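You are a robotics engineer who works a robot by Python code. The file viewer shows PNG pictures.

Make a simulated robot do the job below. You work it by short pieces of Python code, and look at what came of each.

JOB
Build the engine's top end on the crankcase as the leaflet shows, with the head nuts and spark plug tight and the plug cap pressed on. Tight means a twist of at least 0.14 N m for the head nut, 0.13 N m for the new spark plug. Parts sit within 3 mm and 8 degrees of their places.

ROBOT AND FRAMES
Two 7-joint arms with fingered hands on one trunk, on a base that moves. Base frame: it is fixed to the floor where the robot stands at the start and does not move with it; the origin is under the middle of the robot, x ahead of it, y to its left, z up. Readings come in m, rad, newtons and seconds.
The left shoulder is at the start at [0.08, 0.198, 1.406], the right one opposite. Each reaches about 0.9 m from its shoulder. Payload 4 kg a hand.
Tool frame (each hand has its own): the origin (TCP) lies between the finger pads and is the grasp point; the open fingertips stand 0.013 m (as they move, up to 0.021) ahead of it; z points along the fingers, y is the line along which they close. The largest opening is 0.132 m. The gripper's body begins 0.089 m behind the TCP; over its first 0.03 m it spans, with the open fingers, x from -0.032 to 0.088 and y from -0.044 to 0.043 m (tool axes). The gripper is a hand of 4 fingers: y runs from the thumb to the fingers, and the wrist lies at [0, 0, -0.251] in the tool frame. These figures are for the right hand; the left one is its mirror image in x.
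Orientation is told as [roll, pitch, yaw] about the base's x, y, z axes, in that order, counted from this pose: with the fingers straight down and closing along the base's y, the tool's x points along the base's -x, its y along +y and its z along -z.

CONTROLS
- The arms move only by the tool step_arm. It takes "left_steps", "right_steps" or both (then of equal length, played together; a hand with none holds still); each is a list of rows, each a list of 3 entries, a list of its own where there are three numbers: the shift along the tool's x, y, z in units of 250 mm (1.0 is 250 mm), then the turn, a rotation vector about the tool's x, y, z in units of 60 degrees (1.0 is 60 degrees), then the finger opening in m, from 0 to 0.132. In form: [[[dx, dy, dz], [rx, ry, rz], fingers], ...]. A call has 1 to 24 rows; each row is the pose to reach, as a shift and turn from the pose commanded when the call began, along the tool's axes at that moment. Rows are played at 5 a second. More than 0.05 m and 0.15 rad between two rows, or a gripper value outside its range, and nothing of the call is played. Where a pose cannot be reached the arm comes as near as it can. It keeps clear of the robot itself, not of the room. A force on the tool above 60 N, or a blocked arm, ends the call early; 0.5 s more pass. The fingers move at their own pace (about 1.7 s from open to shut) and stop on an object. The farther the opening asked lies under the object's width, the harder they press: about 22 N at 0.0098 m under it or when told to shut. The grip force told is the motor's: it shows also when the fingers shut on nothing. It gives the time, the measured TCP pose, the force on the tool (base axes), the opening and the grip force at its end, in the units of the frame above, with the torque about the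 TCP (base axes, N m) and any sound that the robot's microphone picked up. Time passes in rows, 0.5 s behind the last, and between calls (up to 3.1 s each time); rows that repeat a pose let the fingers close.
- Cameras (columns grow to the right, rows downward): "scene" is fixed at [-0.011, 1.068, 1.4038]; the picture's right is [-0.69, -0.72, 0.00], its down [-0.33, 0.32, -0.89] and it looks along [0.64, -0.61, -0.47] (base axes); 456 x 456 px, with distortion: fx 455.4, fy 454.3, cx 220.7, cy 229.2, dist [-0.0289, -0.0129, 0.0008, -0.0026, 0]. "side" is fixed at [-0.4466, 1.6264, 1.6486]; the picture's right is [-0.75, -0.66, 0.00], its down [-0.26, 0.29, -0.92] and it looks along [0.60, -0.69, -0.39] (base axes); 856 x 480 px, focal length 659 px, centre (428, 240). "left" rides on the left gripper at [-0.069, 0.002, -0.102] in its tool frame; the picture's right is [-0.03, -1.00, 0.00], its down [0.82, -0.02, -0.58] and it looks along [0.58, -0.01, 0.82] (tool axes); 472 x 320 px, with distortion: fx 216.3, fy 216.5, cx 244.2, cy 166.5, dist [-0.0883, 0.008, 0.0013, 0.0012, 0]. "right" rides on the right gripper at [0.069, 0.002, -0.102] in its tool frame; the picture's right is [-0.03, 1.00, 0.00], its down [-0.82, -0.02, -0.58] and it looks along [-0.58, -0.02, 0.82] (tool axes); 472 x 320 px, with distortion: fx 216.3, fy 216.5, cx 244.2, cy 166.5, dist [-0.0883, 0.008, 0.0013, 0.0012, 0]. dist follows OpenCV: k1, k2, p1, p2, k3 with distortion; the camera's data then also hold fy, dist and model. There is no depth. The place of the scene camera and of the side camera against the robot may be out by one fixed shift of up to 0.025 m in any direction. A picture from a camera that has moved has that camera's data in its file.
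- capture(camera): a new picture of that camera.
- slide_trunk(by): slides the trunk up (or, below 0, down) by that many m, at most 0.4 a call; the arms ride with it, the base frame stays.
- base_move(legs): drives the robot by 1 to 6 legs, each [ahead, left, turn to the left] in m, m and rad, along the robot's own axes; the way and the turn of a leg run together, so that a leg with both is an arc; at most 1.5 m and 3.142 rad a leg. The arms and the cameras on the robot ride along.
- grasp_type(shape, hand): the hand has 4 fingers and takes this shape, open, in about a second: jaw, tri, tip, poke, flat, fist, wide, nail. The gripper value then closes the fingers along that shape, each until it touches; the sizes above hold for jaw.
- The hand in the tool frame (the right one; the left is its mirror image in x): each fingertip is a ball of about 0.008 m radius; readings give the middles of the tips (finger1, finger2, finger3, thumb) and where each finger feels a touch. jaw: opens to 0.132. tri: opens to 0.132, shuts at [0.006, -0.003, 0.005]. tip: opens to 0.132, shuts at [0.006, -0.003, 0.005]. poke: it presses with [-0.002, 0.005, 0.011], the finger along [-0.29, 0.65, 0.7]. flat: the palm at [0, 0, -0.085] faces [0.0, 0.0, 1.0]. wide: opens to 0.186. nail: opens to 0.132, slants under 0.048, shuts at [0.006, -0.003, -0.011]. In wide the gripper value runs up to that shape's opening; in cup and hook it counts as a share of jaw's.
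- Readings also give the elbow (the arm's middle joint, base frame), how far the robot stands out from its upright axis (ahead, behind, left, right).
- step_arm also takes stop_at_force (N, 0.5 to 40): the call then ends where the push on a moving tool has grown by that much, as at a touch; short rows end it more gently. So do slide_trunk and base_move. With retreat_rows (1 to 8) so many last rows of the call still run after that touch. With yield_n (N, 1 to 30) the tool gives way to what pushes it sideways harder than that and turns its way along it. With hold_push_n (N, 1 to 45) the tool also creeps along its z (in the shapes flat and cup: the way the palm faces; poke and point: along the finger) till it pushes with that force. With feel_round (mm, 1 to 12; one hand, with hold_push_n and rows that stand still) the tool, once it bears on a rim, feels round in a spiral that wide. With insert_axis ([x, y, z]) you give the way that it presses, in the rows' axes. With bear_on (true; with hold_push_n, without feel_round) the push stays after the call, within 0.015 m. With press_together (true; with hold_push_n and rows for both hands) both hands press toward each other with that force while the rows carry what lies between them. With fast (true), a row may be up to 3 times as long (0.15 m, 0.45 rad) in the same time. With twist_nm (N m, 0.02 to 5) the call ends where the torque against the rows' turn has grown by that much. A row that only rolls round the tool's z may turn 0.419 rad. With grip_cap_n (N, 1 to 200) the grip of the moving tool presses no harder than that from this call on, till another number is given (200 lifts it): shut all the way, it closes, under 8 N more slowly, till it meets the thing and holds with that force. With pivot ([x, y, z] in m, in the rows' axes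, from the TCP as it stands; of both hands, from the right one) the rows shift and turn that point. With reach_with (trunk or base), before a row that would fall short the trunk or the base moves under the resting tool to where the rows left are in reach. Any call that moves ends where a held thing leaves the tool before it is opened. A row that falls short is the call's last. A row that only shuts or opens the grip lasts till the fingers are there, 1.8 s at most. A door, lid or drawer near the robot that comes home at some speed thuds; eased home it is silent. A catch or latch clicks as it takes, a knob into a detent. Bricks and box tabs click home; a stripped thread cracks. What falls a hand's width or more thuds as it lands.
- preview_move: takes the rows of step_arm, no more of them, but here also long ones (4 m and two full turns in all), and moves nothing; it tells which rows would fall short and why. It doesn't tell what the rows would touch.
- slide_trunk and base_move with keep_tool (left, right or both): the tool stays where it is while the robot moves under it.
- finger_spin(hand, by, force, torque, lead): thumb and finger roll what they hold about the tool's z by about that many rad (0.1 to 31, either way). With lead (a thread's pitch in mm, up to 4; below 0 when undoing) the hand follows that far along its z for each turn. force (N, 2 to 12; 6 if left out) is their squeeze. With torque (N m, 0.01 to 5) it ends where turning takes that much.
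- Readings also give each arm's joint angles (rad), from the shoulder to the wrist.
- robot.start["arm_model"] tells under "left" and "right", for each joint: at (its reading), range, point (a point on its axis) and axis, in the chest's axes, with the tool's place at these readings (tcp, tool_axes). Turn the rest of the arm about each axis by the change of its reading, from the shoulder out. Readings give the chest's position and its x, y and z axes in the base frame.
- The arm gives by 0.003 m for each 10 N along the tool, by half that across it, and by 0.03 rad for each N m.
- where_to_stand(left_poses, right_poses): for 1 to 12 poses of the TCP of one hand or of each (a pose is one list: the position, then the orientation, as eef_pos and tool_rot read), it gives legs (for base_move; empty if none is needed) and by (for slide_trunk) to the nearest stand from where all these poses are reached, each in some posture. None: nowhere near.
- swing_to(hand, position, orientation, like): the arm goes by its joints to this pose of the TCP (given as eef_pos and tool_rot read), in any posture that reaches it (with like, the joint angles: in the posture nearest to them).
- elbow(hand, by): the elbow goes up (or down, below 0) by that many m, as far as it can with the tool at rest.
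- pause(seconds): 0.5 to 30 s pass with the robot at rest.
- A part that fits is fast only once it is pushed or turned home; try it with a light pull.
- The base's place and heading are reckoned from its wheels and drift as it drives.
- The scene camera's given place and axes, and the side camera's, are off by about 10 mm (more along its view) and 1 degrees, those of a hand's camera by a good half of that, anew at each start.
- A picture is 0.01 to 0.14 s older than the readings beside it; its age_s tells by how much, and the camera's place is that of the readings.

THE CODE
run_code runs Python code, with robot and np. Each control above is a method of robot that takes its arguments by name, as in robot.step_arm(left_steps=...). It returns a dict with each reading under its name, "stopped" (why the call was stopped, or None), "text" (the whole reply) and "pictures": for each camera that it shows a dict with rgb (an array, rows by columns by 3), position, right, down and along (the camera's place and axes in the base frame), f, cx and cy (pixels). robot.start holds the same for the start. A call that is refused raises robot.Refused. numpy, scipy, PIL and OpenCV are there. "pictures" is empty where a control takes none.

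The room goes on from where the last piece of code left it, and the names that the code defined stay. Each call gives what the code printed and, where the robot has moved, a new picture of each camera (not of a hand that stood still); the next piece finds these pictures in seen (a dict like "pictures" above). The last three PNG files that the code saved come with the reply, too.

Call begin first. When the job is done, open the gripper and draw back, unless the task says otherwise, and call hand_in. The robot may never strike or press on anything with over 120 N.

Request:
begin()

```text
The code runs in /workdir/runs/start0.
time: 0.0
left_eef_pos: [0.1724, 0.474, 0.9851]
left_tool_rot: [0.001, 0.002, -0.001]
left_force: [0.1, 0.4, 0.6]
left_wrist_torque: [0.02, 0.0, 0.02]
left_gripper_width: 0.1322
left_grip_force: 0.0
left_shape: jaw
left_fingertips: [[-0.0185, 0.0736, 0.0047], [0.0183, 0.0744, 0.0054], [0.0173, -0.0741, 0.0053], [-0.0186, -0.0744, 0.0042]]
left_joint angles: [1.25, -0.689, 1.141, 1.555, 1.134, -2.683, 1.456]
left_elbow: [0.08, 0.1977, 1.1398]
right_eef_pos: [0.3874, 0.0359, 0.9867]
right_tool_rot: [0.0, 0.0, 0.001]
right_force: [0.3, 0.3, 0.7]
right_wrist_torque: [-0.01, 0.01, 0.01]
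right_gripper_width: 0.1319
right_grip_force: 0.0
right_shape: jaw
right_fingertips: [[0.0177, 0.0734, 0.0049], [-0.0171, 0.0735, 0.0054], [-0.0179, -0.0739, 0.0052], [0.0181, -0.0742, 0.004]]
right_joint angles: [-0.649, -0.209, 0.869, 1.386, 1.904, 2.8, 0.983]
right_elbow: [0.1532, -0.1358, 1.1325]
trunk travel left (down, up): [-0.816, 0.024]
robot x, y, heading: [0.0005, -0.0001, -0.003]
stands out: [0.446, 0.275, 0.558, 0.3]
chest position: [0.0012, 0.0011, 1.4056]
chest axes: [[1.0, 0.0, -0.001], [0.0, 1.0, -0.001], [0.001, 0.001, 1.0]]
at 0 s; pictures: scene, right, left, side
```

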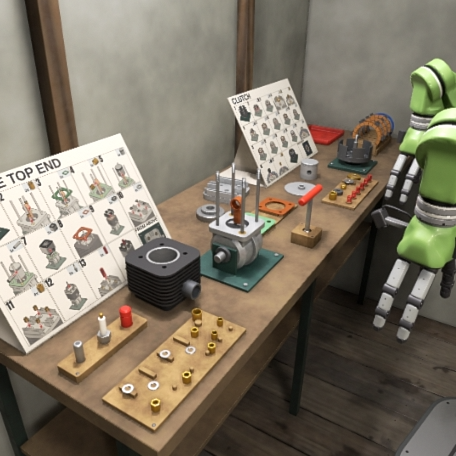

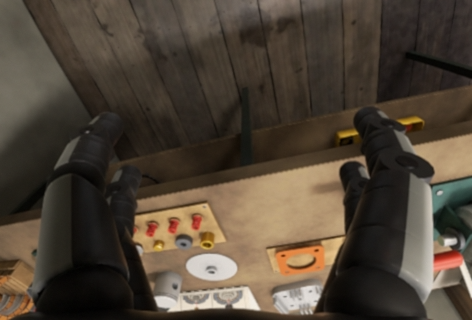

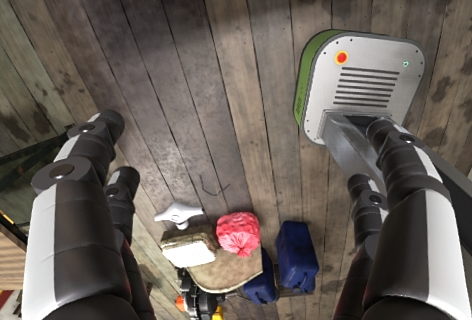

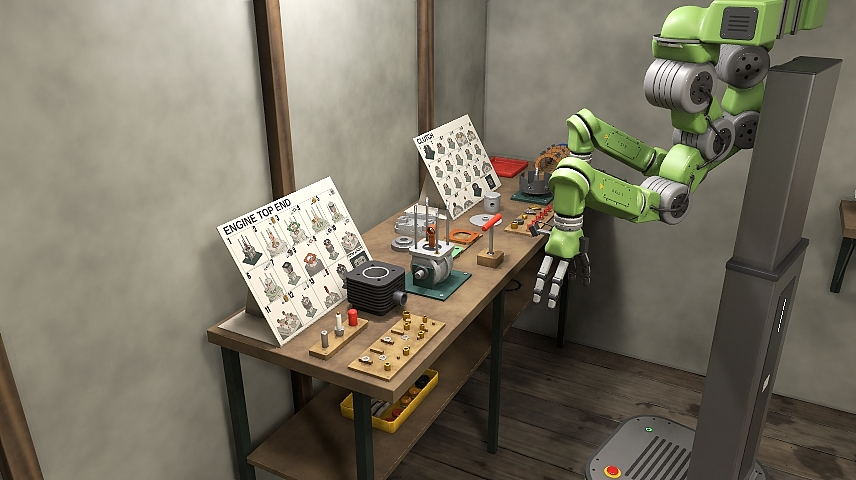

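```python
import pprint
from PIL import Image
s=robot.start
print(s.keys())
pprint.pprint(s['arm_model'])
for k,p in s['pictures'].items():
    print(k,{a:b for a,b in p.items() if a!='rgb'})
im=Image.fromarray(s['pictures']['side']['rgb']).crop((200,100,580,400)).resize((1520,1200),Image.LANCZOS);im.save('a.png')
im=Image.fromarray(s['pictures']['scene']['rgb']).crop((0,60,400,440)).resize((1400,1330),Image.LANCZOS);im.save('b.png')
print([m for m in dir(robot) if not m.startswith('_')])
```

```text
dict_keys(['stopped', 'text', 'time', 'left_eef_pos', 'left_tool_rot', 'left_force', 'left_wrist_torque', 'left_gripper_width', 'left_grip_force', 'left_shape', 'left_fingertips', 'left_joint angles', 'left_elbow', 'right_eef_pos', 'right_tool_rot', 'right_force', 'right_wrist_torque', 'right_gripper_width', 'right_grip_force', 'right_shape', 'right_fingertips', 'right_joint angles', 'right_elbow', 'trunk travel left (down, up)', 'robot x, y, heading', 'stands out', 'chest position', 'chest axes', 'pictures', 'arm_model'])
{'left': {'at': [1.25, -0.68923, 1.14127, 1.55544, 1.13394, -2.68327, 1.45491],
          'axis': [[-0.001, -0.001, 1.0],
                   [0.949, -0.3154, 0.0006],
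                   [0.949, -0.3154, 0.0006],
                   [0.949, -0.3154, 0.0006],
                   [-0.2854, -0.8594, -0.4242],
                   [0.0996, -0.8611, 0.4986],
                   [-0.0008, -0.0019, 1.0]],
          'point': [[0.0785, 0.1961, 0.1005],
                    [0.0786, 0.1962, 0.0004],
                    [0.0451, 0.095, -0.1293],
                    [0.0786, 0.1955, -0.2645],
                    [0.1113, 0.2939, -0.2557],
                    [0.1705, 0.4722, -0.1677],
                    [0.1705, 0.4724, -0.2377]],
          'range': [[-1.8675, 1.8675],
                    [-1.15192, 2.16421],
                    [-0.45379, 1.65806],
                    [0.03491, 2.56563],
                    [-2.86234, 2.86234],
                    [-2.86234, 2.86234],
                    [-3.00197, 3.00197]],
          'slides': [False, False, False, False, False, False, False],
          'tcp': [0.1707, 0.4727, -0.4191],
          'tool_axes': [[-1.0, 0.0002, -0.0008],
                        [0.0002, 1.0, 0.0019],
                        [0.0008, 0.0019, -1.0]]},
 'right': {'at': [-0.64926,
                  -0.21014,
                  0.86987,
                  1.38544,
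                  1.90346,
                  2.79968,
                  0.9821],
           'axis': [[0.001, 0.001, -1.0],
                    [0.6047, -0.7965, -0.0002],
                    [0.6047, -0.7965, -0.0002],
                    [0.6047, -0.7965, -0.0002],
                    [0.7081, 0.5375, 0.4579],
                    [0.4816, 0.7208, -0.4985],
                    [0.0012, 0.0014, -1.0]],
           'point': [[0.0785, -0.199, 0.1001],
                     [0.0786, -0.1989, 0.0],
                     [0.0509, -0.2199, -0.1643],
                     [0.1556, -0.1403, -0.2747],
                     [0.2379, -0.0779, -0.262],
                     [0.3848, 0.0336, -0.167],
                     [0.3849, 0.0337, -0.237]],
           'range': [[-1.8675, 1.8675],
                     [-1.15192, 2.16421],
                     [-0.45379, 1.65806],
                     [0.03491, 2.56563],
                     [-2.86234, 2.86234],
                     [-2.86234, 2.86234],
                     [-3.00197, 3.00197]],
           'slides': [False, False, False, False, False, False, False],
           'tcp': [0.3852, 0.034, -0.4184],
           'tool_axes': [[-1.0, 0.0002, -0.0012],
                         [0.0002, 1.0, 0.0014],
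                         [0.0012, 0.0014, -1.0]]}}
scene {'position': array([-0.011 ,  1.068 ,  1.4038]), 'right': array([-0.6945, -0.7195,  0.    ]), 'down': array([-0.3346,  0.3229, -0.8853]), 'along': array([ 0.637 , -0.6148, -0.465 ]), 'f': 455.4, 'cx': 220.7, 'cy': 229.2, 'fy': 454.3, 'dist': array([-0.0289, -0.0129,  0.0008, -0.0026,  0.    ]), 'model': 'radial', 'age_s': 0.105}
right {'position': array([0.3188, 0.0389, 1.0888]), 'right': array([ 0.0249,  0.9997, -0.0013]), 'down': array([ 0.8163, -0.0197,  0.5773]), 'along': array([ 0.5771, -0.0154, -0.8165]), 'f': 216.3, 'cx': 244.2, 'cy': 166.5, 'fy': 216.5, 'dist': array([-0.0883,  0.008 ,  0.0013,  0.0012,  0.    ]), 'model': 'radial', 'age_s': 0.028}
left {'position': array([0.241 , 0.4746, 1.089 ]), 'right': array([ 2.390e-02, -9.997e-01,  3.000e-04]), 'down': array([-0.8163, -0.0193,  0.5773]), 'along': array([-0.5771, -0.0142, -0.8165]), 'f': 216.3, 'cx': 244.2, 'cy': 166.5, 'fy': 216.5, 'dist': array([-0.0883,  0.008 ,  0.0013,  0.0012,  0.    ]), 'model': 'radial', 'age_s': 0.02}
side {'position': array([-0.4466,  1.6264,  1.6486]), 'right': array([-0.7539, -0.657 ,  0.    ]), 'down': array([-0.2566,  0.2944, -0.9206]), 'along': array([ 0.6048, -0.694 , -0.3906]), 'f': 659.4, 'cx': 428.0, 'cy': 240.0, 'age_s': 0.087}
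['Refused', 'start']
at 0 s; pictures: a.png, b.png
```

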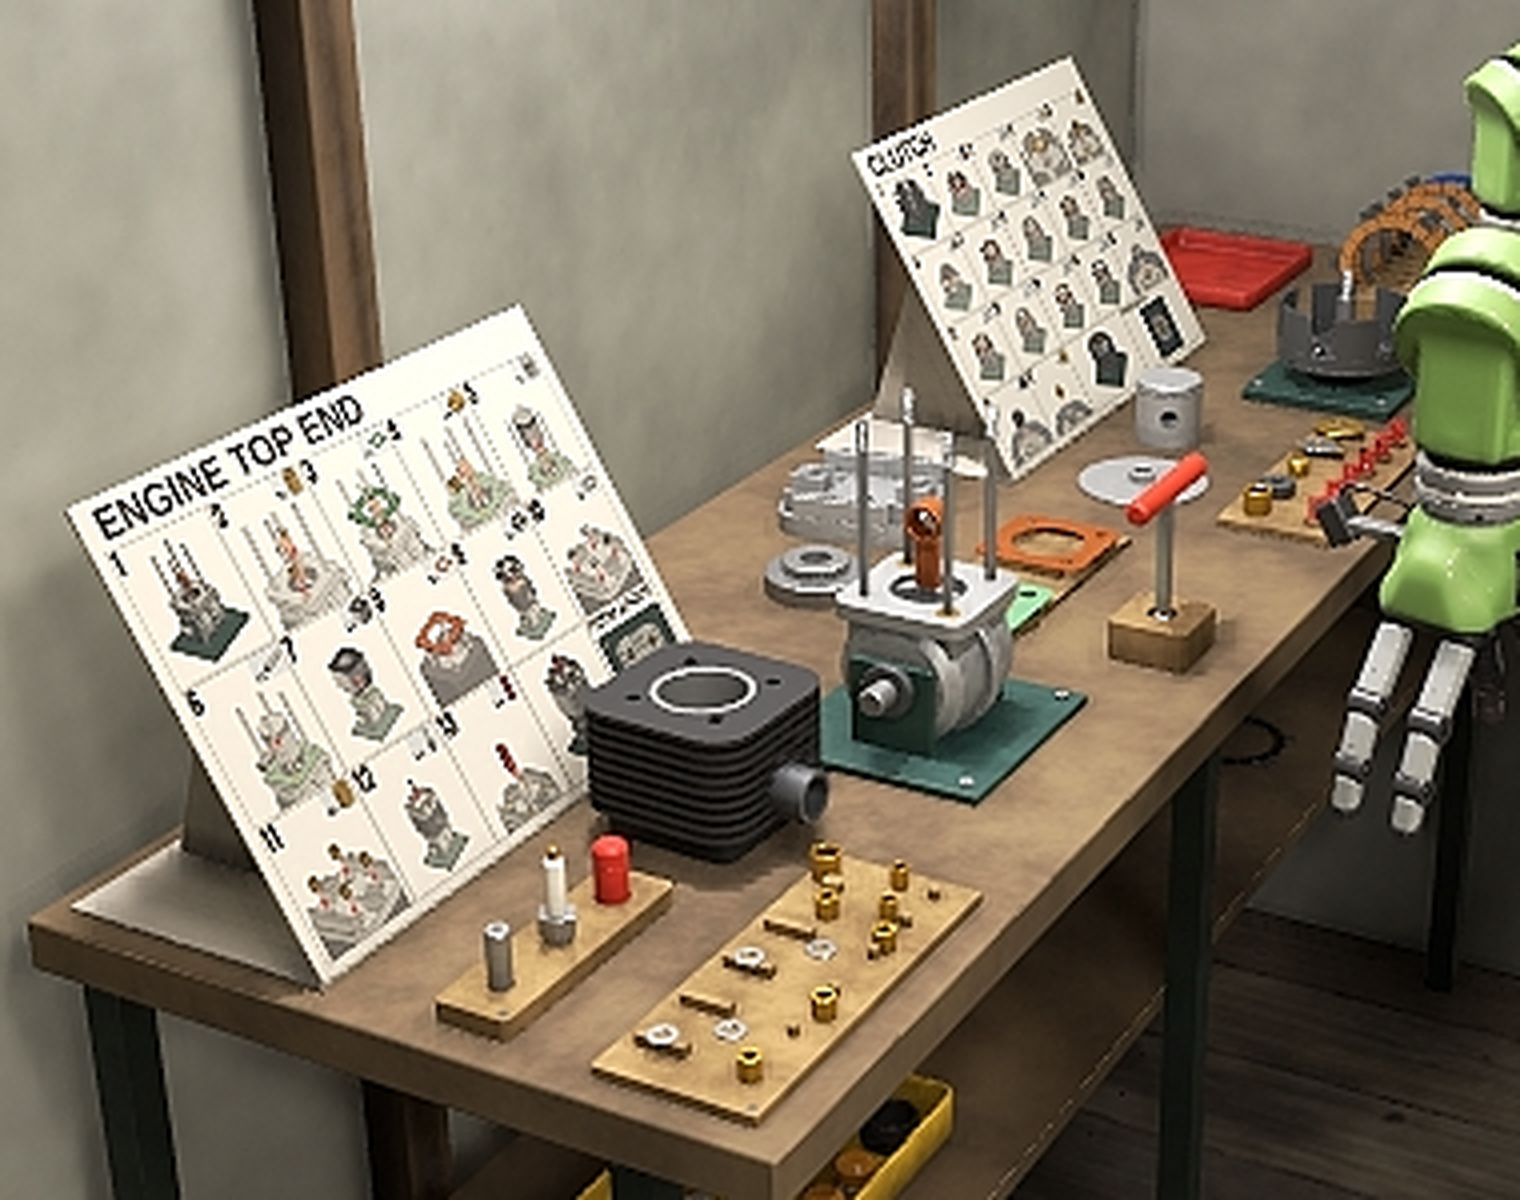

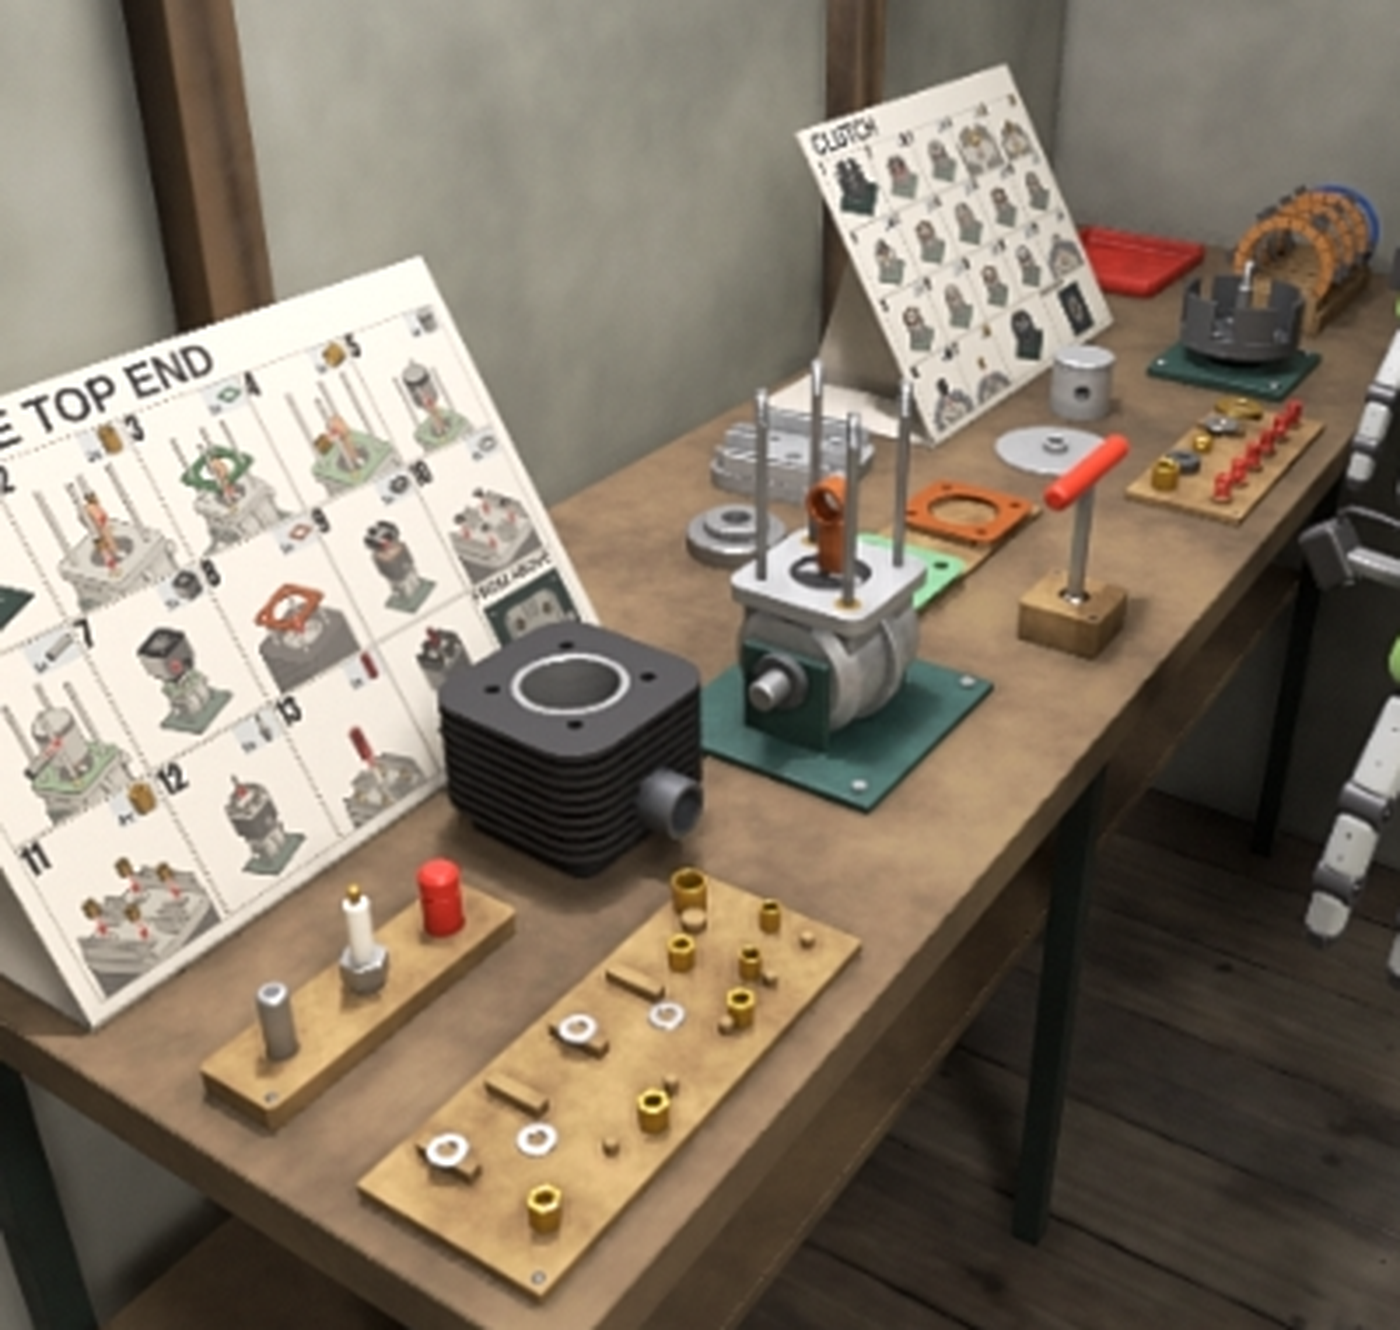

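```python
import cv2, json, pickle
from scipy.spatial.transform import Rotation as Rot
from scipy.optimize import least_squares
np.set_printoptions(precision=4,suppress=True,linewidth=160)
R0=np.diag([-1.,1,-1])
def rpy2R(rpy): return Rot.from_euler('xyz',rpy).as_matrix()@R0
def R2rpy(R): return Rot.from_matrix(R@R0.T).as_euler('xyz')
def camR(p):
    M=np.stack([p['right'],p['down'],p['along']],1); U,_,Vt=np.linalg.svd(M); return U@Vt
def camK(p): return np.array([[p['f'],0,p['cx']],[0,p.get('fy',p['f']),p['cy']],[0,0,1.]])
def camD(p): return np.array(p.get('dist',np.zeros(5)),float)
def ray(p,uv):
    n=cv2.undistortPointsIter(np.array([[uv]],float),camK(p),camD(p),None,None,(cv2.TERM_CRITERIA_COUNT|cv2.TERM_CRITERIA_EPS,50,1e-9))[0,0]
    d=camR(p)@np.array([n[0],n[1],1.]); return np.array(p['position'],float),d/np.linalg.norm(d)
def proj(p,X):
    X=np.atleast_2d(np.array(X,float)); Xc=(X-p['position'])@camR(p)
    uv=cv2.projectPoints(Xc,np.zeros(3),np.zeros(3),camK(p),camD(p))[0][:,0]
    return uv if len(uv)>1 else uv[0]
def onz(p,uv,z):
    o,d=ray(p,uv); return o+d*(z-o[2])/d[2]
def tri(obs):
    A=np.zeros((3,3));b=np.zeros(3);rs=[ray(p,uv) for p,uv in obs]
    for o,d in rs:
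        P=np.eye(3)-np.outer(d,d);A+=P;b+=P@o
    X=np.linalg.solve(A,b); return X,[round(float(np.linalg.norm(np.cross(X-o,d))),4) for o,d in rs]
P0=robot.start['pictures']
fa=lambda x,y:(200+x/4-.375,100+y/4-.375); fb=lambda x,y:(x/3.5-.36,60+y/3.5-.36)
pts={'board_fl':((755,1118),(540,1292)),'board_fr':((982,895),(860,942)),'leafTR':((520,303),(421,256)),'leafBL':((325,987),(92,1030)),'green':((975,797),(868,803)),'cyltop':((703,688),(570,683)),'piston':((1170,378),(1085,358)),'capTop':((611,845),(440,868)),'clutchTR':((1072,56),(1005,66)),'stud':((948,437),(853,415)),'stud2':((863,423),(762,392)),'stud3':((907,392),(817,362)),'stud4':((991,407),(906,380)),'wrench':((1168,487),(1087,470)),'flyw':((815,556),(735,516)),'orange':((1050,540),(968,508))}
for k,(a,b) in pts.items(): print(k,*tri([(P0['side'],fa(*a)),(P0['scene'],fb(*b))]))
print(robot.start['text'])
```

```text
board_fl [0.3528 0.8378 0.8698] [0.0048, 0.0048]
board_fr [0.4085 0.5937 0.8702] [0.0063, 0.0063]
leafTR [0.8101 0.5687 1.1402] [0.0, 0.0]
leafBL [0.6109 0.9066 0.8748] [0.0044, 0.0044]
green [0.4901 0.5013 0.8691] [0.0057, 0.0057]
cyltop [0.5756 0.6467 0.9721] [0.0037, 0.0037]
piston [ 1.352  -0.9221  0.5789] [0.0006, 0.0006]
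capTop [0.5509 0.7482 0.9185] [0.0048, 0.0048]
clutchTR [ 1.0299 -0.2766  1.1303] [0.0081, 0.0081]
stud [0.4235 0.6006 1.1534] [0.002, 0.002]
stud2 [0.514  0.5688 1.1312] [0.0019, 0.0019]
stud3 [0.5015 0.5443 1.145 ] [0.0006, 0.0006]
stud4 [0.3661 0.6336 1.1928] [0.0017, 0.0017]
wrench [0.6596 0.0635 0.8998] [0.0055, 0.0055]
flyw [0.7155 0.4005 0.941 ] [0.0046, 0.0046]
orange [0.6842 0.1811 0.8903] [0.0058, 0.0058]
time: 0.0
left_eef_pos: [0.1724, 0.474, 0.9851]
left_tool_rot: [0.001, 0.002, -0.001]
left_force: [0.1, 0.4, 0.6]
left_wrist_torque: [0.02, 0.0, 0.02]
left_gripper_width: 0.1322
left_grip_force: 0.0
left_shape: jaw
left_fingertips: [[-0.0185, 0.0736, 0.0047], [0.0183, 0.0744, 0.0054], [0.0173, -0.0741, 0.0053], [-0.0186, -0.0744, 0.0042]]
left_joint angles: [1.25, -0.689, 1.141, 1.555, 1.134, -2.683, 1.456]
left_elbow: [0.08, 0.1977, 1.1398]
right_eef_pos: [0.3874, 0.0359, 0.9867]
right_tool_rot: [0.0, 0.0, 0.001]
right_force: [0.3, 0.3, 0.7]
right_wrist_torque: [-0.01, 0.01, 0.01]
right_gripper_width: 0.1319
right_grip_force: 0.0
right_shape: jaw
right_fingertips: [[0.0177, 0.0734, 0.0049], [-0.0171, 0.0735, 0.0054], [-0.0179, -0.0739, 0.0052], [0.0181, -0.0742, 0.004]]
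right_joint angles: [-0.649, -0.209, 0.869, 1.386, 1.904, 2.8, 0.983]
right_elbow: [0.1532, -0.1358, 1.1325]
trunk travel left (down, up): [-0.816, 0.024]
robot x, y, heading: [0.0005, -0.0001, -0.003]
stands out: [0.446, 0.275, 0.558, 0.3]
chest position: [0.0012, 0.0011, 1.4056]
chest axes: [[1.0, 0.0, -0.001], [0.0, 1.0, -0.001], [0.001, 0.001, 1.0]]
at 0 s; pictures: none, as the robot has not moved
```

```python
for z in (0.85,0.87):
  print(z)
  for k,a in {'corner':(775,1165),'edge':(1330,625),'backcorner':(30,920),'leafBL':(325,987),'leafBR':(760,740),'greenc':(910,735),'cyl':(705,810),'pist':(1170,438),'wrench':(1162,650),'orange':(1050,545),'head':(860,520),'fly':(815,585),'plug':(557,960),'brd':(790,985)}.items():
    print(k,onz(P0['side'],fa(*a),z))
  for k,a in {'edge1':(1100,745),'edge2':(565,1328),'greenc':(830,720),'cyl':(572,815),'pist':(1083,408),'wrench':(1073,625),'orange':(968,512),'head':(790,470),'fly':(735,545),'plug':(362,1010),'brd':(620,1070)}.items():
    print(' ',k,onz(P0['scene'],fb(*a),z))
  print('right cam',onz(P0['right'],(298,260),z),onz(P0['right'],(200,187),z),onz(P0['right'],(320,165),z))
print(tri([(P0['right'],(298,260)),(P0['scene'],fb(968,508))]),tri([(P0['right'],(211,267)),(P0['scene'],fb(1055,441))]))
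```

```text
0.85
corner [0.3314 0.8398 0.85  ]
edge [0.4814 0.0965 0.85  ]
backcorner [0.8271 0.9544 0.85  ]
leafBL [0.6372 0.8858 0.85  ]
leafBR [0.6667 0.5051 0.85  ]
greenc [0.596  0.4336 0.85  ]
cyl [0.6246 0.5985 0.85  ]
pist [ 0.8026 -0.1473  0.85  ]
wrench [0.5485 0.2128 0.85  ]
orange [0.731  0.1117 0.85  ]
head [0.8788 0.1711 0.85  ]
fly [0.8164 0.2909 0.85  ]
plug [0.5605 0.7809 0.85  ]
brd [0.4418 0.7127 0.85  ]
  edge1 [0.455  0.3306 0.85  ]
  edge2 [0.3509 0.8339 0.85  ]
  greenc [0.5949 0.4324 0.85  ]
  cyl [0.6274 0.6173 0.85  ]
  pist [ 0.8178 -0.1466  0.85  ]
  wrench [0.5624 0.2143 0.85  ]
  orange [0.7405 0.1187 0.85  ]
  head [0.9057 0.1633 0.85  ]
  fly [0.8286 0.3003 0.85  ]
  plug [0.5677 0.7948 0.85  ]
  brd [0.4463 0.7281 0.85  ]
right cam [0.7192 0.1363 0.85  ] [ 0.5225 -0.0309  0.85  ] [0.4875 0.1373 0.85  ]
0.87
corner [0.3119 0.8595 0.87  ]
edge [0.4581 0.1348 0.87  ]
backcorner [0.7952 0.9713 0.87  ]
leafBL [0.6101 0.9043 0.87  ]
leafBR [0.6388 0.5332 0.87  ]
greenc [0.5699 0.4635 0.87  ]
cyl [0.5978 0.6242 0.87  ]
pist [ 0.7713 -0.1028  0.87  ]
wrench [0.5236 0.2482 0.87  ]
orange [0.7015 0.1496 0.87  ]
head [0.8456 0.2076 0.87  ]
fly [0.7848 0.3243 0.87  ]
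plug [0.5353 0.8021 0.87  ]
brd [0.4195 0.7356 0.87  ]
  edge1 [0.4382 0.3572 0.87  ]
  edge2 [0.3378 0.8423 0.87  ]
  greenc [0.573  0.4554 0.87  ]
  cyl [0.6043 0.6336 0.87  ]
  pist [ 0.7879 -0.1028  0.87  ]
  wrench [0.5417 0.2452 0.87  ]
  orange [0.7134 0.153  0.87  ]
  head [0.8726 0.196  0.87  ]
  fly [0.7983 0.328  0.87  ]
  plug [0.5468 0.8047 0.87  ]
  brd [0.4298 0.7404 0.87  ]
right cam [0.6856 0.1282 0.87  ] [ 0.5055 -0.0251  0.87  ] [0.4734 0.1291 0.87  ]
(array([0.7236, 0.1358, 0.8565]), [0.0078, 0.0078]) (array([ 0.7719, -0.0469,  0.8455]), [0.0114, 0.0114])
at 0 s; pictures: none, as the robot has not moved
```

```python
AM=robot.start['arm_model']
ST=dict(robot.start)   # latest state
LOG=[]
def upd(r):
    for k,v in r.items():
        if k not in('pictures','text','stopped'): ST[k]=v
    LOG.append(r.get('text'))
    return r
def T_(R,p): T=np.eye(4);T[:3,:3]=R;T[:3,3]=p;return T
def chestT():
    A=np.array(ST['chest axes']).T; U,_,Vt=np.linalg.svd(A); return T_(U@Vt,ST['chest position'])
def fk(h,q,C=None,all=False):
    m=AM[h]; T=np.eye(4) if C is not False and False else (chestT() if C is None else C).copy(); pts=[];axs=[]
    for i in range(7):
        a=np.array(m['axis'][i]);a=a/np.linalg.norm(a);p=np.array(m['point'][i])
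        pts.append(T[:3,:3]@p+T[:3,3]);axs.append(T[:3,:3]@a)
        R=Rot.from_rotvec(a*(q[i]-m['at'][i])).as_matrix(); T=T@T_(R,p-R@p)
    A=np.array(m['tool_axes']).T; U,_,Vt=np.linalg.svd(A)
    T=T@T_(U@Vt,m['tcp'])
    return (T,np.array(pts),np.array(axs)) if all else T
def ik(h,p,R,q0,C=None,it=80):
    q=np.array(q0,float);rg=np.array(AM[h]['range']);lo=rg[:,0]+.03;hi=rg[:,1]-.03
    for _ in range(it):
        T,pts,axs=fk(h,q,C,True)
        e=np.r_[p-T[:3,3],0.3*Rot.from_matrix(R@T[:3,:3].T).as_rotvec()]
        if np.linalg.norm(e)<2e-4:break
        J=np.r_[np.cross(axs,T[:3,3]-pts).T,0.3*axs.T]
        free=np.ones(7,bool)
        for k in range(3):
            Jf=J*free; dq=Jf.T@np.linalg.solve(Jf@Jf.T+1e-4*np.eye(6),e)
            bad=((q<=lo+1e-6)&(dq<0))|((q>=hi-1e-6)&(dq>0))
            if not bad.any():break
            free&=~bad
        dq*=min(1,0.3/max(1e-9,np.abs(dq).max())); q=np.clip(q+dq,lo,hi)
    return q,np.linalg.norm(e)
def pose(h): return np.array(ST[h+'_eef_pos'],float),rpy2R(ST[h+'_tool_rot'])
def Rz(a): return Rot.from_euler('z',a,degrees=True).as_matrix()
def Ry(a): return Rot.from_euler('y',a,degrees=True).as_matrix()
def Rx(a): return Rot.from_euler('x',a,degrees=True).as_matrix()
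for h in('left','right'):
    T=fk(h,ST[h+'_joint angles']);print(T,pose(h))
r=robot.preview_move(right_steps=[[[0,0,-0.6],[0,0,0],0.1]]);print(r['text'])
r=robot.preview_move(left_steps=[[[0,0,-0.6],[0,0,0],0.1]]);print(r['text'],r.keys())
```

```text
[[-1.     -0.001  -0.0001  0.1715]
 [-0.001   1.      0.0005  0.4733]
 [ 0.0001  0.0005 -1.      0.9857]
 [ 0.      0.      0.      1.    ]] (array([0.1724, 0.474 , 0.9851]), array([[-1.   ,  0.001, -0.002],
       [ 0.001,  1.   ,  0.001],
       [ 0.002,  0.001, -1.   ]]))
[[-1.      0.0013  0.0003  0.3862]
 [ 0.0013  1.      0.0014  0.0349]
 [-0.0003  0.0014 -1.      0.987 ]
 [ 0.      0.      0.      1.    ]] (array([0.3874, 0.0359, 0.9867]), array([[-1.   , -0.001,  0.   ],
       [-0.001,  1.   ,  0.   ],
       [ 0.   ,  0.   , -1.   ]]))
right hand would fall short: row 1 (row 1: joint 3, 6 at its end (1 is at the shoulder); short by 0.046 m and 0.0 rad; no clear posture reaches the last pose from here; it does with the base -0.1 m ahead and 0.0 to the left; it does with the tool turned by [0.192, -0.192, 0.0] rad about the base axes; with reach_with the robot looks for a place from which the rows are in reach)
right fingertips at the last pose, as now bent (base frame): [[0.368, 0.109, 1.132], [0.404, 0.109, 1.132], [0.404, -0.039, 1.132], [0.368, -0.039, 1.132]]
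left hand would fall short: row 1 (row 1: joint 3, 6 at its end (1 is at the shoulder); short by 0.071 m and 0.0 rad; no clear posture reaches the last pose from here; it does with the base -0.141 m ahead and -0.141 to the left; it does with the tool turned by [0.262, 0.0, 0.0] rad about the base axes; with reach_with the robot looks for a place from which the rows are in reach)
left fingertips at the last pose, as now bent (base frame): [[0.19, 0.548, 1.131], [0.154, 0.548, 1.131], [0.154, 0.4, 1.131], [0.19, 0.4, 1.131]] dict_keys(['stopped', 'text', 'left hand would fall short', 'left fingertips at the last pose, as now bent (base frame)', 'pictures'])
at 0 s; pictures: scene, side
```

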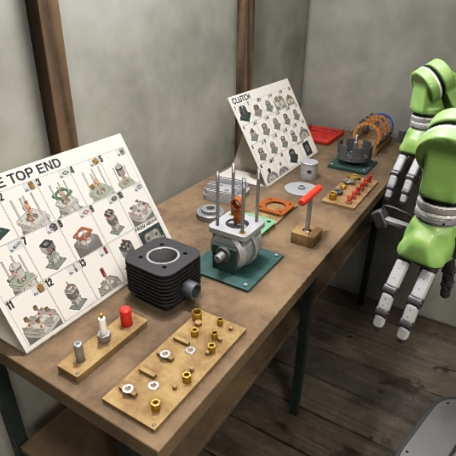

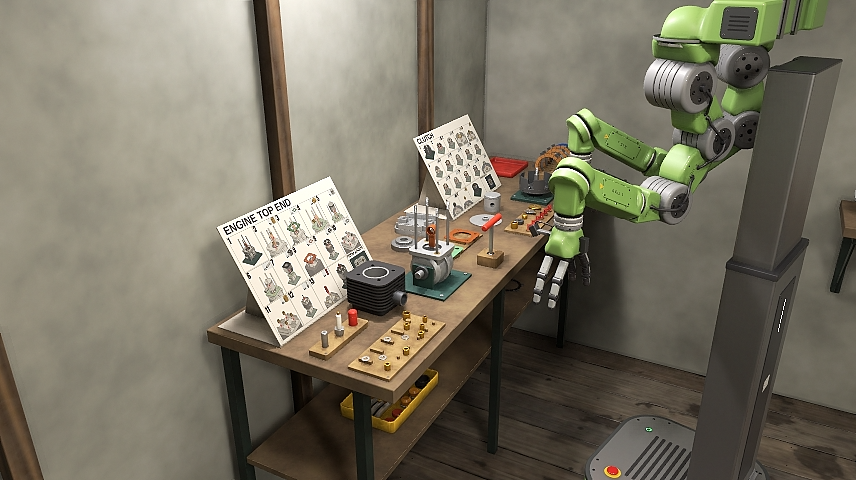

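```python
h='right';m=AM[h];rg=np.array(m['range'])
# planar sweep
C=T_(np.eye(3),[0,0,1.43]);res=[]
g=np.meshgrid(*[np.linspace(rg[i,0]+.03,rg[i,1]-.03,60) for i in (1,2,3)],indexing='ij');q2,q3,q4=[a.ravel() for a in g]
ax=np.array(m['axis'][1]);fw=np.array([-ax[1],ax[0],0]);P=np.array(m['point']);to2=lambda v:complex(v@fw,v[2])
l1=to2(P[2]-P[1]);l2=to2(P[3]-P[2]);l3=to2(P[5]-P[3]);a5=to2(np.array(m['axis'][4]))
print(abs(l1),abs(l2),abs(l3))
d2=q2-m['at'][1];d3=d2+q3-m['at'][2];d4=d3+q4-m['at'][3]
W=l1*np.exp(1j*d2)+l2*np.exp(1j*d3)+l3*np.exp(1j*d4);el=np.degrees(np.angle(a5*np.exp(1j*d4)))
ok=(el<27.5)&(el>-80)
for d in np.arange(0.1,0.66,0.025):
    s=ok&(abs(W.real-d)<0.006)
    if s.any():print(round(d,3),'tcp z',(W.imag[s].min()+1.43-.251).round(3),(W.imag[s].max()+1.43-.251).round(3))
```

```text
0.16793709912661497 0.17171979494405673 0.30721211895190087
0.1 tcp z 0.539 1.042
0.125 tcp z 0.543 1.039
0.15 tcp z 0.549 1.042
0.175 tcp z 0.555 1.037
0.2 tcp z 0.562 1.047
0.225 tcp z 0.571 1.062
0.25 tcp z 0.581 1.082
0.275 tcp z 0.591 1.075
0.3 tcp z 0.604 1.082
0.325 tcp z 0.617 1.085
0.35 tcp z 0.632 1.087
0.375 tcp z 0.648 1.091
0.4 tcp z 0.667 1.106
0.425 tcp z 0.687 1.127
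0.45 tcp z 0.709 1.151
0.475 tcp z 0.735 1.208
0.5 tcp z 0.763 1.234
0.525 tcp z 0.794 1.244
0.55 tcp z 0.831 1.259
0.575 tcp z 0.873 1.465
0.6 tcp z 0.924 1.431
0.625 tcp z 0.993 1.365
0.65 tcp z 1.123 1.236
at 0 s; pictures: none, as the robot has not moved
```

```python
OPEN={'left':0.132,'right':0.132}
CMD={h:pose(h) for h in('left','right')}
def sync(h=None):
    for k in ([h] if h else ['left','right']): CMD[k]=pose(k)
def row(h,p,R,o,base=None):
    p0,R0_=base or CMD[h]
    return [[float(x) for x in R0_.T@(np.array(p)-p0)/0.25],[float(x) for x in Rot.from_matrix(R0_.T@R).as_rotvec()/(np.pi/3)],float(o)]
def interp(a,b,dp=0.03,dr=0.12,nmin=1):
    rv=Rot.from_matrix(a[1].T@b[1]).as_rotvec()
    n=int(max(nmin,np.ceil(np.linalg.norm(b[0]-a[0])/dp-1e-6),np.ceil(np.linalg.norm(rv)/dr-1e-6)))
    return [(a[0]+(b[0]-a[0])*i/n,a[1]@Rot.from_rotvec(rv*i/n).as_matrix()) for i in range(1,n+1)]
def brief(h,r=None):
    p,R=pose(h)
    s=f"{h} t={ST['time']} p={p} rpy={np.degrees(ST[h+'_tool_rot']).round(1)} F={ST[h+'_force']} M={ST[h+'_wrist_torque']} w={ST[h+'_gripper_width']} g={ST[h+'_grip_force']} dcmd={((p-CMD[h][0])*1000).round(1)}"
    if r is not None:
        if r['stopped']: s+=' STOP: '+str(r['stopped'])
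        for k in r:
            if k not in robot.start and k not in ('pictures',): s+=f' | {k}: {r[k]}'
    print(s)
PIC={}
def play(h,poses,o=None,quiet=False,**kw):
    if o is None:o=OPEN[h]
    os_=list(o) if np.ndim(o) else [o]*len(poses)
    for i in range(0,len(poses),24):
        ch=poses[i:i+24]
        r=upd(robot.step_arm(**{h+'_steps':[row(h,p,R,oo) for (p,R),oo in zip(ch,os_[i:i+24])]},**kw))
        PIC.update(r['pictures']); OPEN[h]=os_[i:i+24][-1]
        CMD[h]=(np.array(ch[-1][0],float),ch[-1][1])
        pm,Rm=pose(h); bad=r['stopped'] or any(k in kw for k in('hold_push_n','yield_n')) or np.linalg.norm(pm-CMD[h][0])>0.004 or Rot.from_matrix(Rm.T@CMD[h][1]).magnitude()>0.03
        if not quiet and (bad or i+24>=len(poses)):brief(h,r)
        if bad: sync(h); break
    return r
def move(h,p=None,R=None,o=None,dp=0.03,dr=0.12,hold=0,nmin=1,**kw):
    p=CMD[h][0] if p is None else np.array(p,float); R=CMD[h][1] if R is None else R
    ps=interp(CMD[h],(p,R),dp,dr,nmin); ps+= [ps[-1]]*hold
    return play(h,ps,o,**kw)
def rel(h,d,**kw): return move(h,CMD[h][0]+np.array(d,float),**kw)
def prev(h,*targets):
    r=robot.preview_move(**{h+'_steps':[row(h,p,R,OPEN[h]) for p,R in targets]}); print(r['text'].split('\n')[0]); return r
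def snap(c):
    r=robot.capture(camera=c); PIC.update(r['pictures']); return r['pictures'][c]
def show(p,name='a.png',box=None,k=3,rot=False,marks=None):
    im=Image.fromarray(p['rgb'] if isinstance(p,dict) else p); box=box or (0,0,im.width,im.height)
    box=[int(round(b)) for b in box]
    a=np.array(im.crop(box).resize(((box[2]-box[0])*k,(box[3]-box[1])*k),Image.BICUBIC))
    if marks is not None:
        for u,v in np.atleast_2d(marks): cv2.circle(a,(int((u-box[0]+.5)*k),int((v-box[1]+.5)*k)),2,(255,0,255),-1)
    if rot:a=a[::-1,::-1]
    Image.fromarray(np.ascontiguousarray(a)).save(name)
r=upd(robot.slide_trunk(by=0.02));print(r['text']);sync()
move('right',[0.27,-0.33,1.04],Rz(-20)@R0)
move('left',[0.22,0.40,1.04],R0)
```

```text
time: 0.9
left_eef_pos: [0.1727, 0.4744, 1.0053]
left_tool_rot: [0.001, 0.002, -0.001]
left_force: [-0.3, -0.1, -0.9]
left_wrist_torque: [-0.01, 0.02, -0.03]
left_gripper_width: 0.1322
left_grip_force: 0.0
left_shape: jaw
left_fingertips: [[-0.0185, 0.0736, 0.0047], [0.0183, 0.0744, 0.0054], [0.0173, -0.0741, 0.0053], [-0.0186, -0.0744, 0.0042]]
left_joint angles: [1.25, -0.698, 1.157, 1.55, 1.141, -2.693, 1.464]
left_elbow: [0.0788, 0.1965, 1.1581]
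right_eef_pos: [0.3867, 0.036, 1.0063]
right_tool_rot: [-0.001, 0.002, 0.001]
right_force: [0.1, -0.1, -0.8]
right_wrist_torque: [0.02, -0.01, 0.01]
right_gripper_width: 0.1319
right_grip_force: 0.1
right_shape: jaw
right_fingertips: [[0.0177, 0.0734, 0.0049], [-0.0171, 0.0735, 0.0054], [-0.0179, -0.0739, 0.0052], [0.0181, -0.0742, 0.004]]
right_joint angles: [-0.649, -0.22, 0.895, 1.37, 1.899, 2.805, 0.977]
right_elbow: [0.1559, -0.1391, 1.1501]
trunk travel left (down, up): [-0.836, 0.004]
robot x, y, heading: [0.0005, -0.0001, -0.003]
stands out: [0.446, 0.275, 0.557, 0.301]
chest position: [0.0018, 0.0005, 1.4236]
chest axes: [[1.0, 0.0, -0.0009], [0.0, 1.0, -0.001], [0.0009, 0.001, 1.0]]
right t=3.1 p=[ 0.3061 -0.2205  1.0323] rpy=[  0.3  -0.3 -13.8] F=[0.8, -0.2, 0.3] M=[0.03, 0.01, 0.0] w=0.1319 g=0.2 dcmd=[ 36.1 109.5  -7.7] | right hand out of reach, approached as far as the arm can: row 10 (row 10: the arm would meet the robot's body; short by 0.028 m and 0.017 rad) | right joints allow a turn about the tool's z of: [2.443, -0.175]
left t=5.4 p=[0.221  0.3991 1.0402] rpy=[-0.1  0.1 -0.1] F=[-0.6, 0.4, -0.3] M=[0.02, 0.0, -0.01] w=0.1322 g=0.0 dcmd=[ 1.  -0.9  0.2] | left joints allow a turn about the tool's z of: [4.887, 0.0]
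at 5 s; pictures: scene, right, left, side
```

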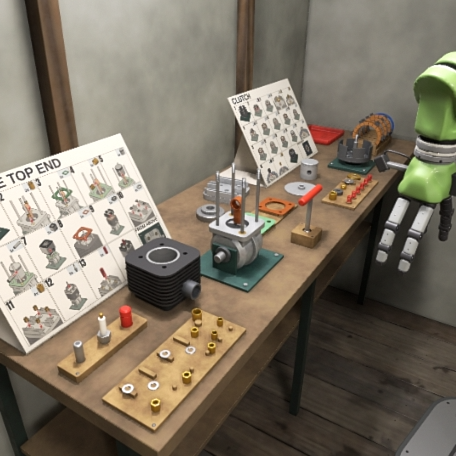

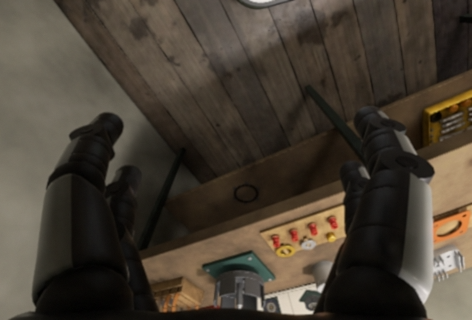

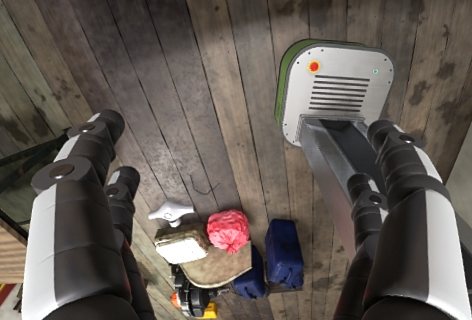

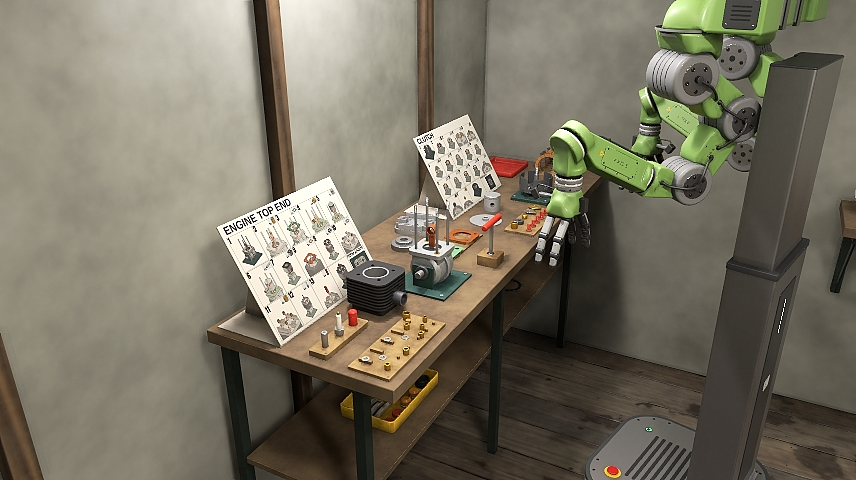

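```python
r=upd(robot.base_move(legs=[[0.03,0.33,0],[0,0,0.2]]));print(r['text']);sync()
```

```text
time: 8.7
left_eef_pos: [0.1639, 0.7549, 1.0391]
left_tool_rot: [0.001, 0.001, 0.198]
left_force: [-0.7, -0.5, 0.2]
left_wrist_torque: [0.01, 0.03, 0.02]
left_gripper_width: 0.1322
left_grip_force: 0.0
left_shape: jaw
left_fingertips: [[-0.0185, 0.0736, 0.0047], [0.0183, 0.0744, 0.0054], [0.0173, -0.0741, 0.0053], [-0.0186, -0.0744, 0.0042]]
left_joint angles: [0.963, -0.951, 1.316, 1.679, 1.237, -2.8, 1.845]
left_elbow: [0.0521, 0.4926, 1.1836]
right_eef_pos: [0.3713, 0.1658, 1.03]
right_tool_rot: [0.0, -0.003, -0.041]
right_force: [0.0, -0.2, 0.6]
right_wrist_torque: [-0.01, -0.01, -0.02]
right_gripper_width: 0.1319
right_grip_force: 0.0
right_shape: jaw
right_fingertips: [[0.0177, 0.0734, 0.0049], [-0.0171, 0.0735, 0.0054], [-0.0179, -0.0739, 0.0052], [0.0181, -0.0742, 0.004]]
right_joint angles: [0.098, -1.037, 1.302, 1.74, 2.014, 2.672, 0.588]
right_elbow: [0.0789, 0.1383, 1.1866]
trunk travel left (down, up): [-0.834, 0.006]
robot x, y, heading: [0.0274, 0.324, 0.197]
stands out: [0.362, 0.275, 0.481, 0.308]
chest position: [0.0277, 0.3206, 1.4251]
chest axes: [[0.9803, 0.1977, -0.0002], [-0.1977, 0.9803, 0.001], [0.0004, -0.0009, 1.0]]
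at 9 s; pictures: scene, right, left, side
```

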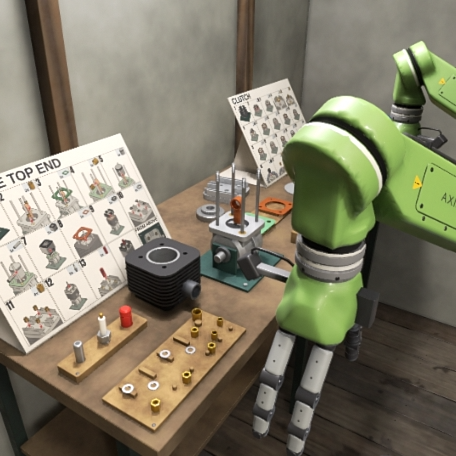

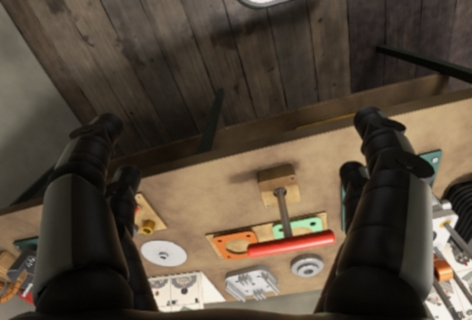

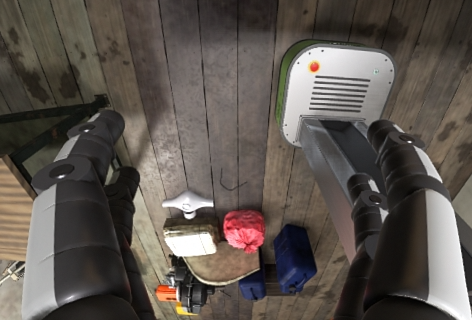

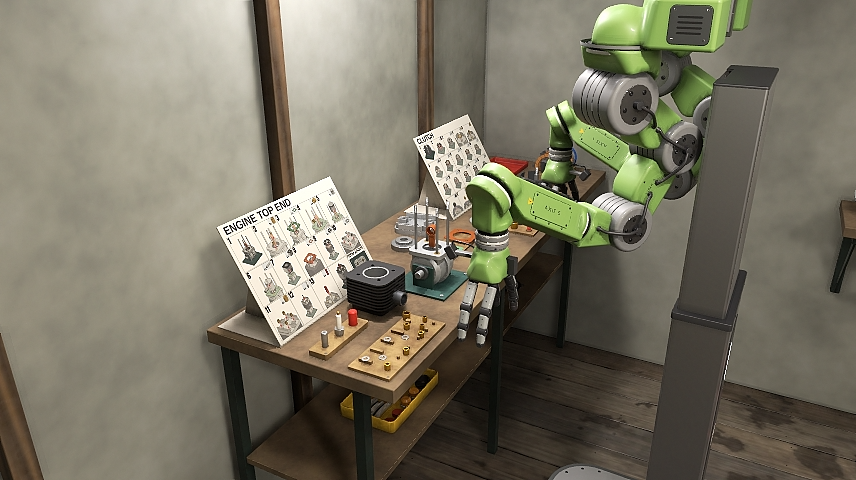

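```python
HD=11.4
U=Rz(HD)@[1,0,0];V=Rz(HD)@[0,1,0];Z=np.array([0,0,1.])
def ori(yaw=0,pitch=0,spin=0):
    # yaw relative to bench; pitch>0 tips the fingers toward the (yawed) ahead direction; spin about vertical before pitch
    return Rz(HD+yaw)@Ry(-pitch)@Rz(spin)@R0
CAMOFF={'left':np.array([-0.069,0.002,-0.102]),'right':np.array([0.069,0.002,-0.102])}
CAMDIR={'left':np.array([0.577,-0.015,0.8165]),'right':np.array([-0.577,-0.015,0.8165])}
def lookpos(h,target,dist,R): return np.array(target)-dist*(R@CAMDIR[h])-R@CAMOFF[h]
R=ori(0,80);p=lookpos('left',[0.73,0.70,1.0],0.3,R);print(p)
prev('left',*interp(CMD['left'],(p,R),0.05,0.14))
```

```text
[0.6092 0.6782 1.1273]
left hand would fall short: row 1, 2, 3, 4, 5, 6, 7, 8, 9, 10 (row 1: the arm would meet the robot's body; short by 0.042 m and 0.122 rad; another posture of the arm reaches the last pose; with reach_with the robot looks for a place from which the rows are in reach)
at 9 s; pictures: scene, side
```

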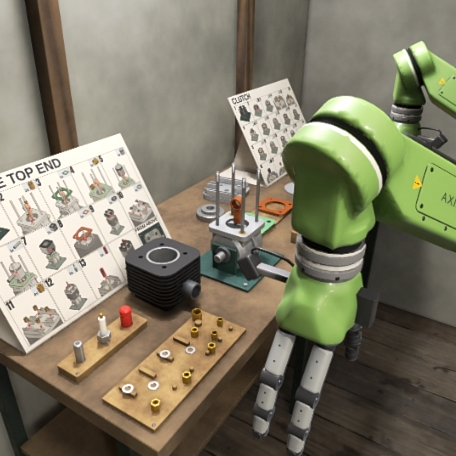

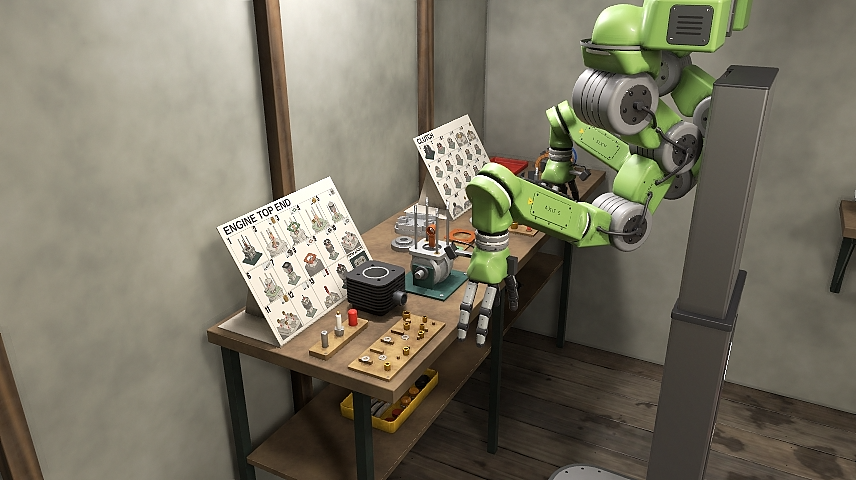

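```python
w1=(np.array([0.36,0.78,1.06]),ori(0,8))
ps=interp(CMD['left'],w1,0.04,0.14)+interp(w1,(p,R),0.04,0.14)
r=prev('left',*ps)
if 'left hand would fall short' not in r: play('left',ps); show(PIC['left'],k=3); print(ST['left_joint angles'])
```

```text
left hand would fall short: row 1, 2, 3, 4, 5, 6, 7, 8, 9, 10, 11, 12, 13, 14 (row 1: the arm would meet the robot's body; short by 0.038 m and 0.035 rad; another posture of the arm reaches the last pose; with reach_with the robot looks for a place from which the rows are in reach)
at 9 s; pictures: scene, side
```

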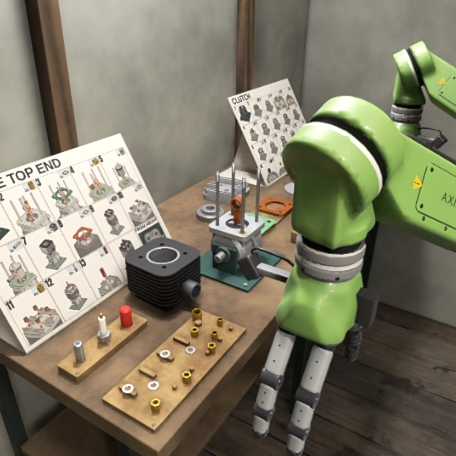

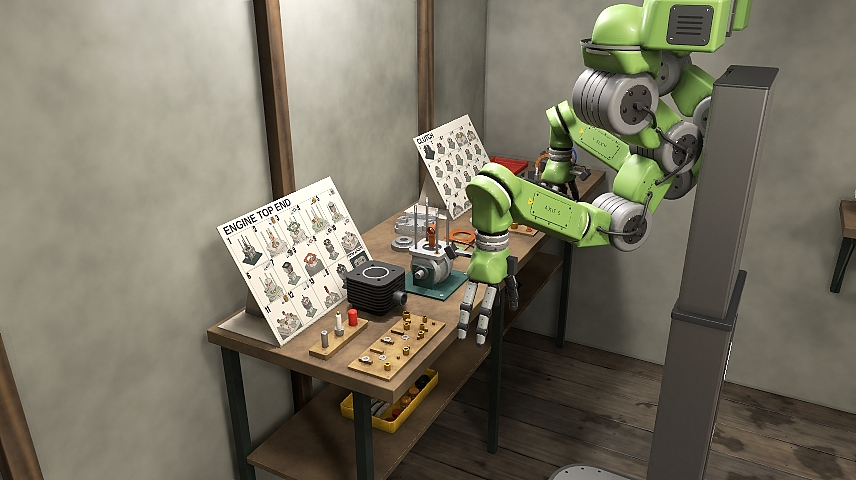

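```python
w0=(np.array([0.21,0.88,1.04]),ori(0,0));w1=(np.array([0.42,0.80,1.06]),ori(0,10))
ps=interp(CMD['left'],w0,0.04,0.14)+interp(w0,w1,0.04,0.14)+interp(w1,(p,R),0.04,0.14)
r=prev('left',*ps)
if 'left hand would fall short' not in r: play('left',ps); show(PIC['left'],k=3); print(ST['left_joint angles'])
```

```text
every row is in reach
left t=13.0 p=[0.6103 0.68   1.1276] rpy=[ -0.4 -80.1  11.6] F=[0.7, 0.4, 0.2] M=[0.01, 0.0, 0.03] w=0.1322 g=0.1 dcmd=[1.1 1.8 0.3] | left joints allow a turn about the tool's z of: [4.538, -1.745]
Traceback (most recent call last):
  File "code10", line 5, in <module>
    if 'left hand would fall short' not in r: play('left',ps); show(PIC['left'],k=3); print(ST['left_joint angles'])
                                                                    ~~~^^^^^^^^
KeyError: 'left'
at 13 s; pictures: scene, left, side
```

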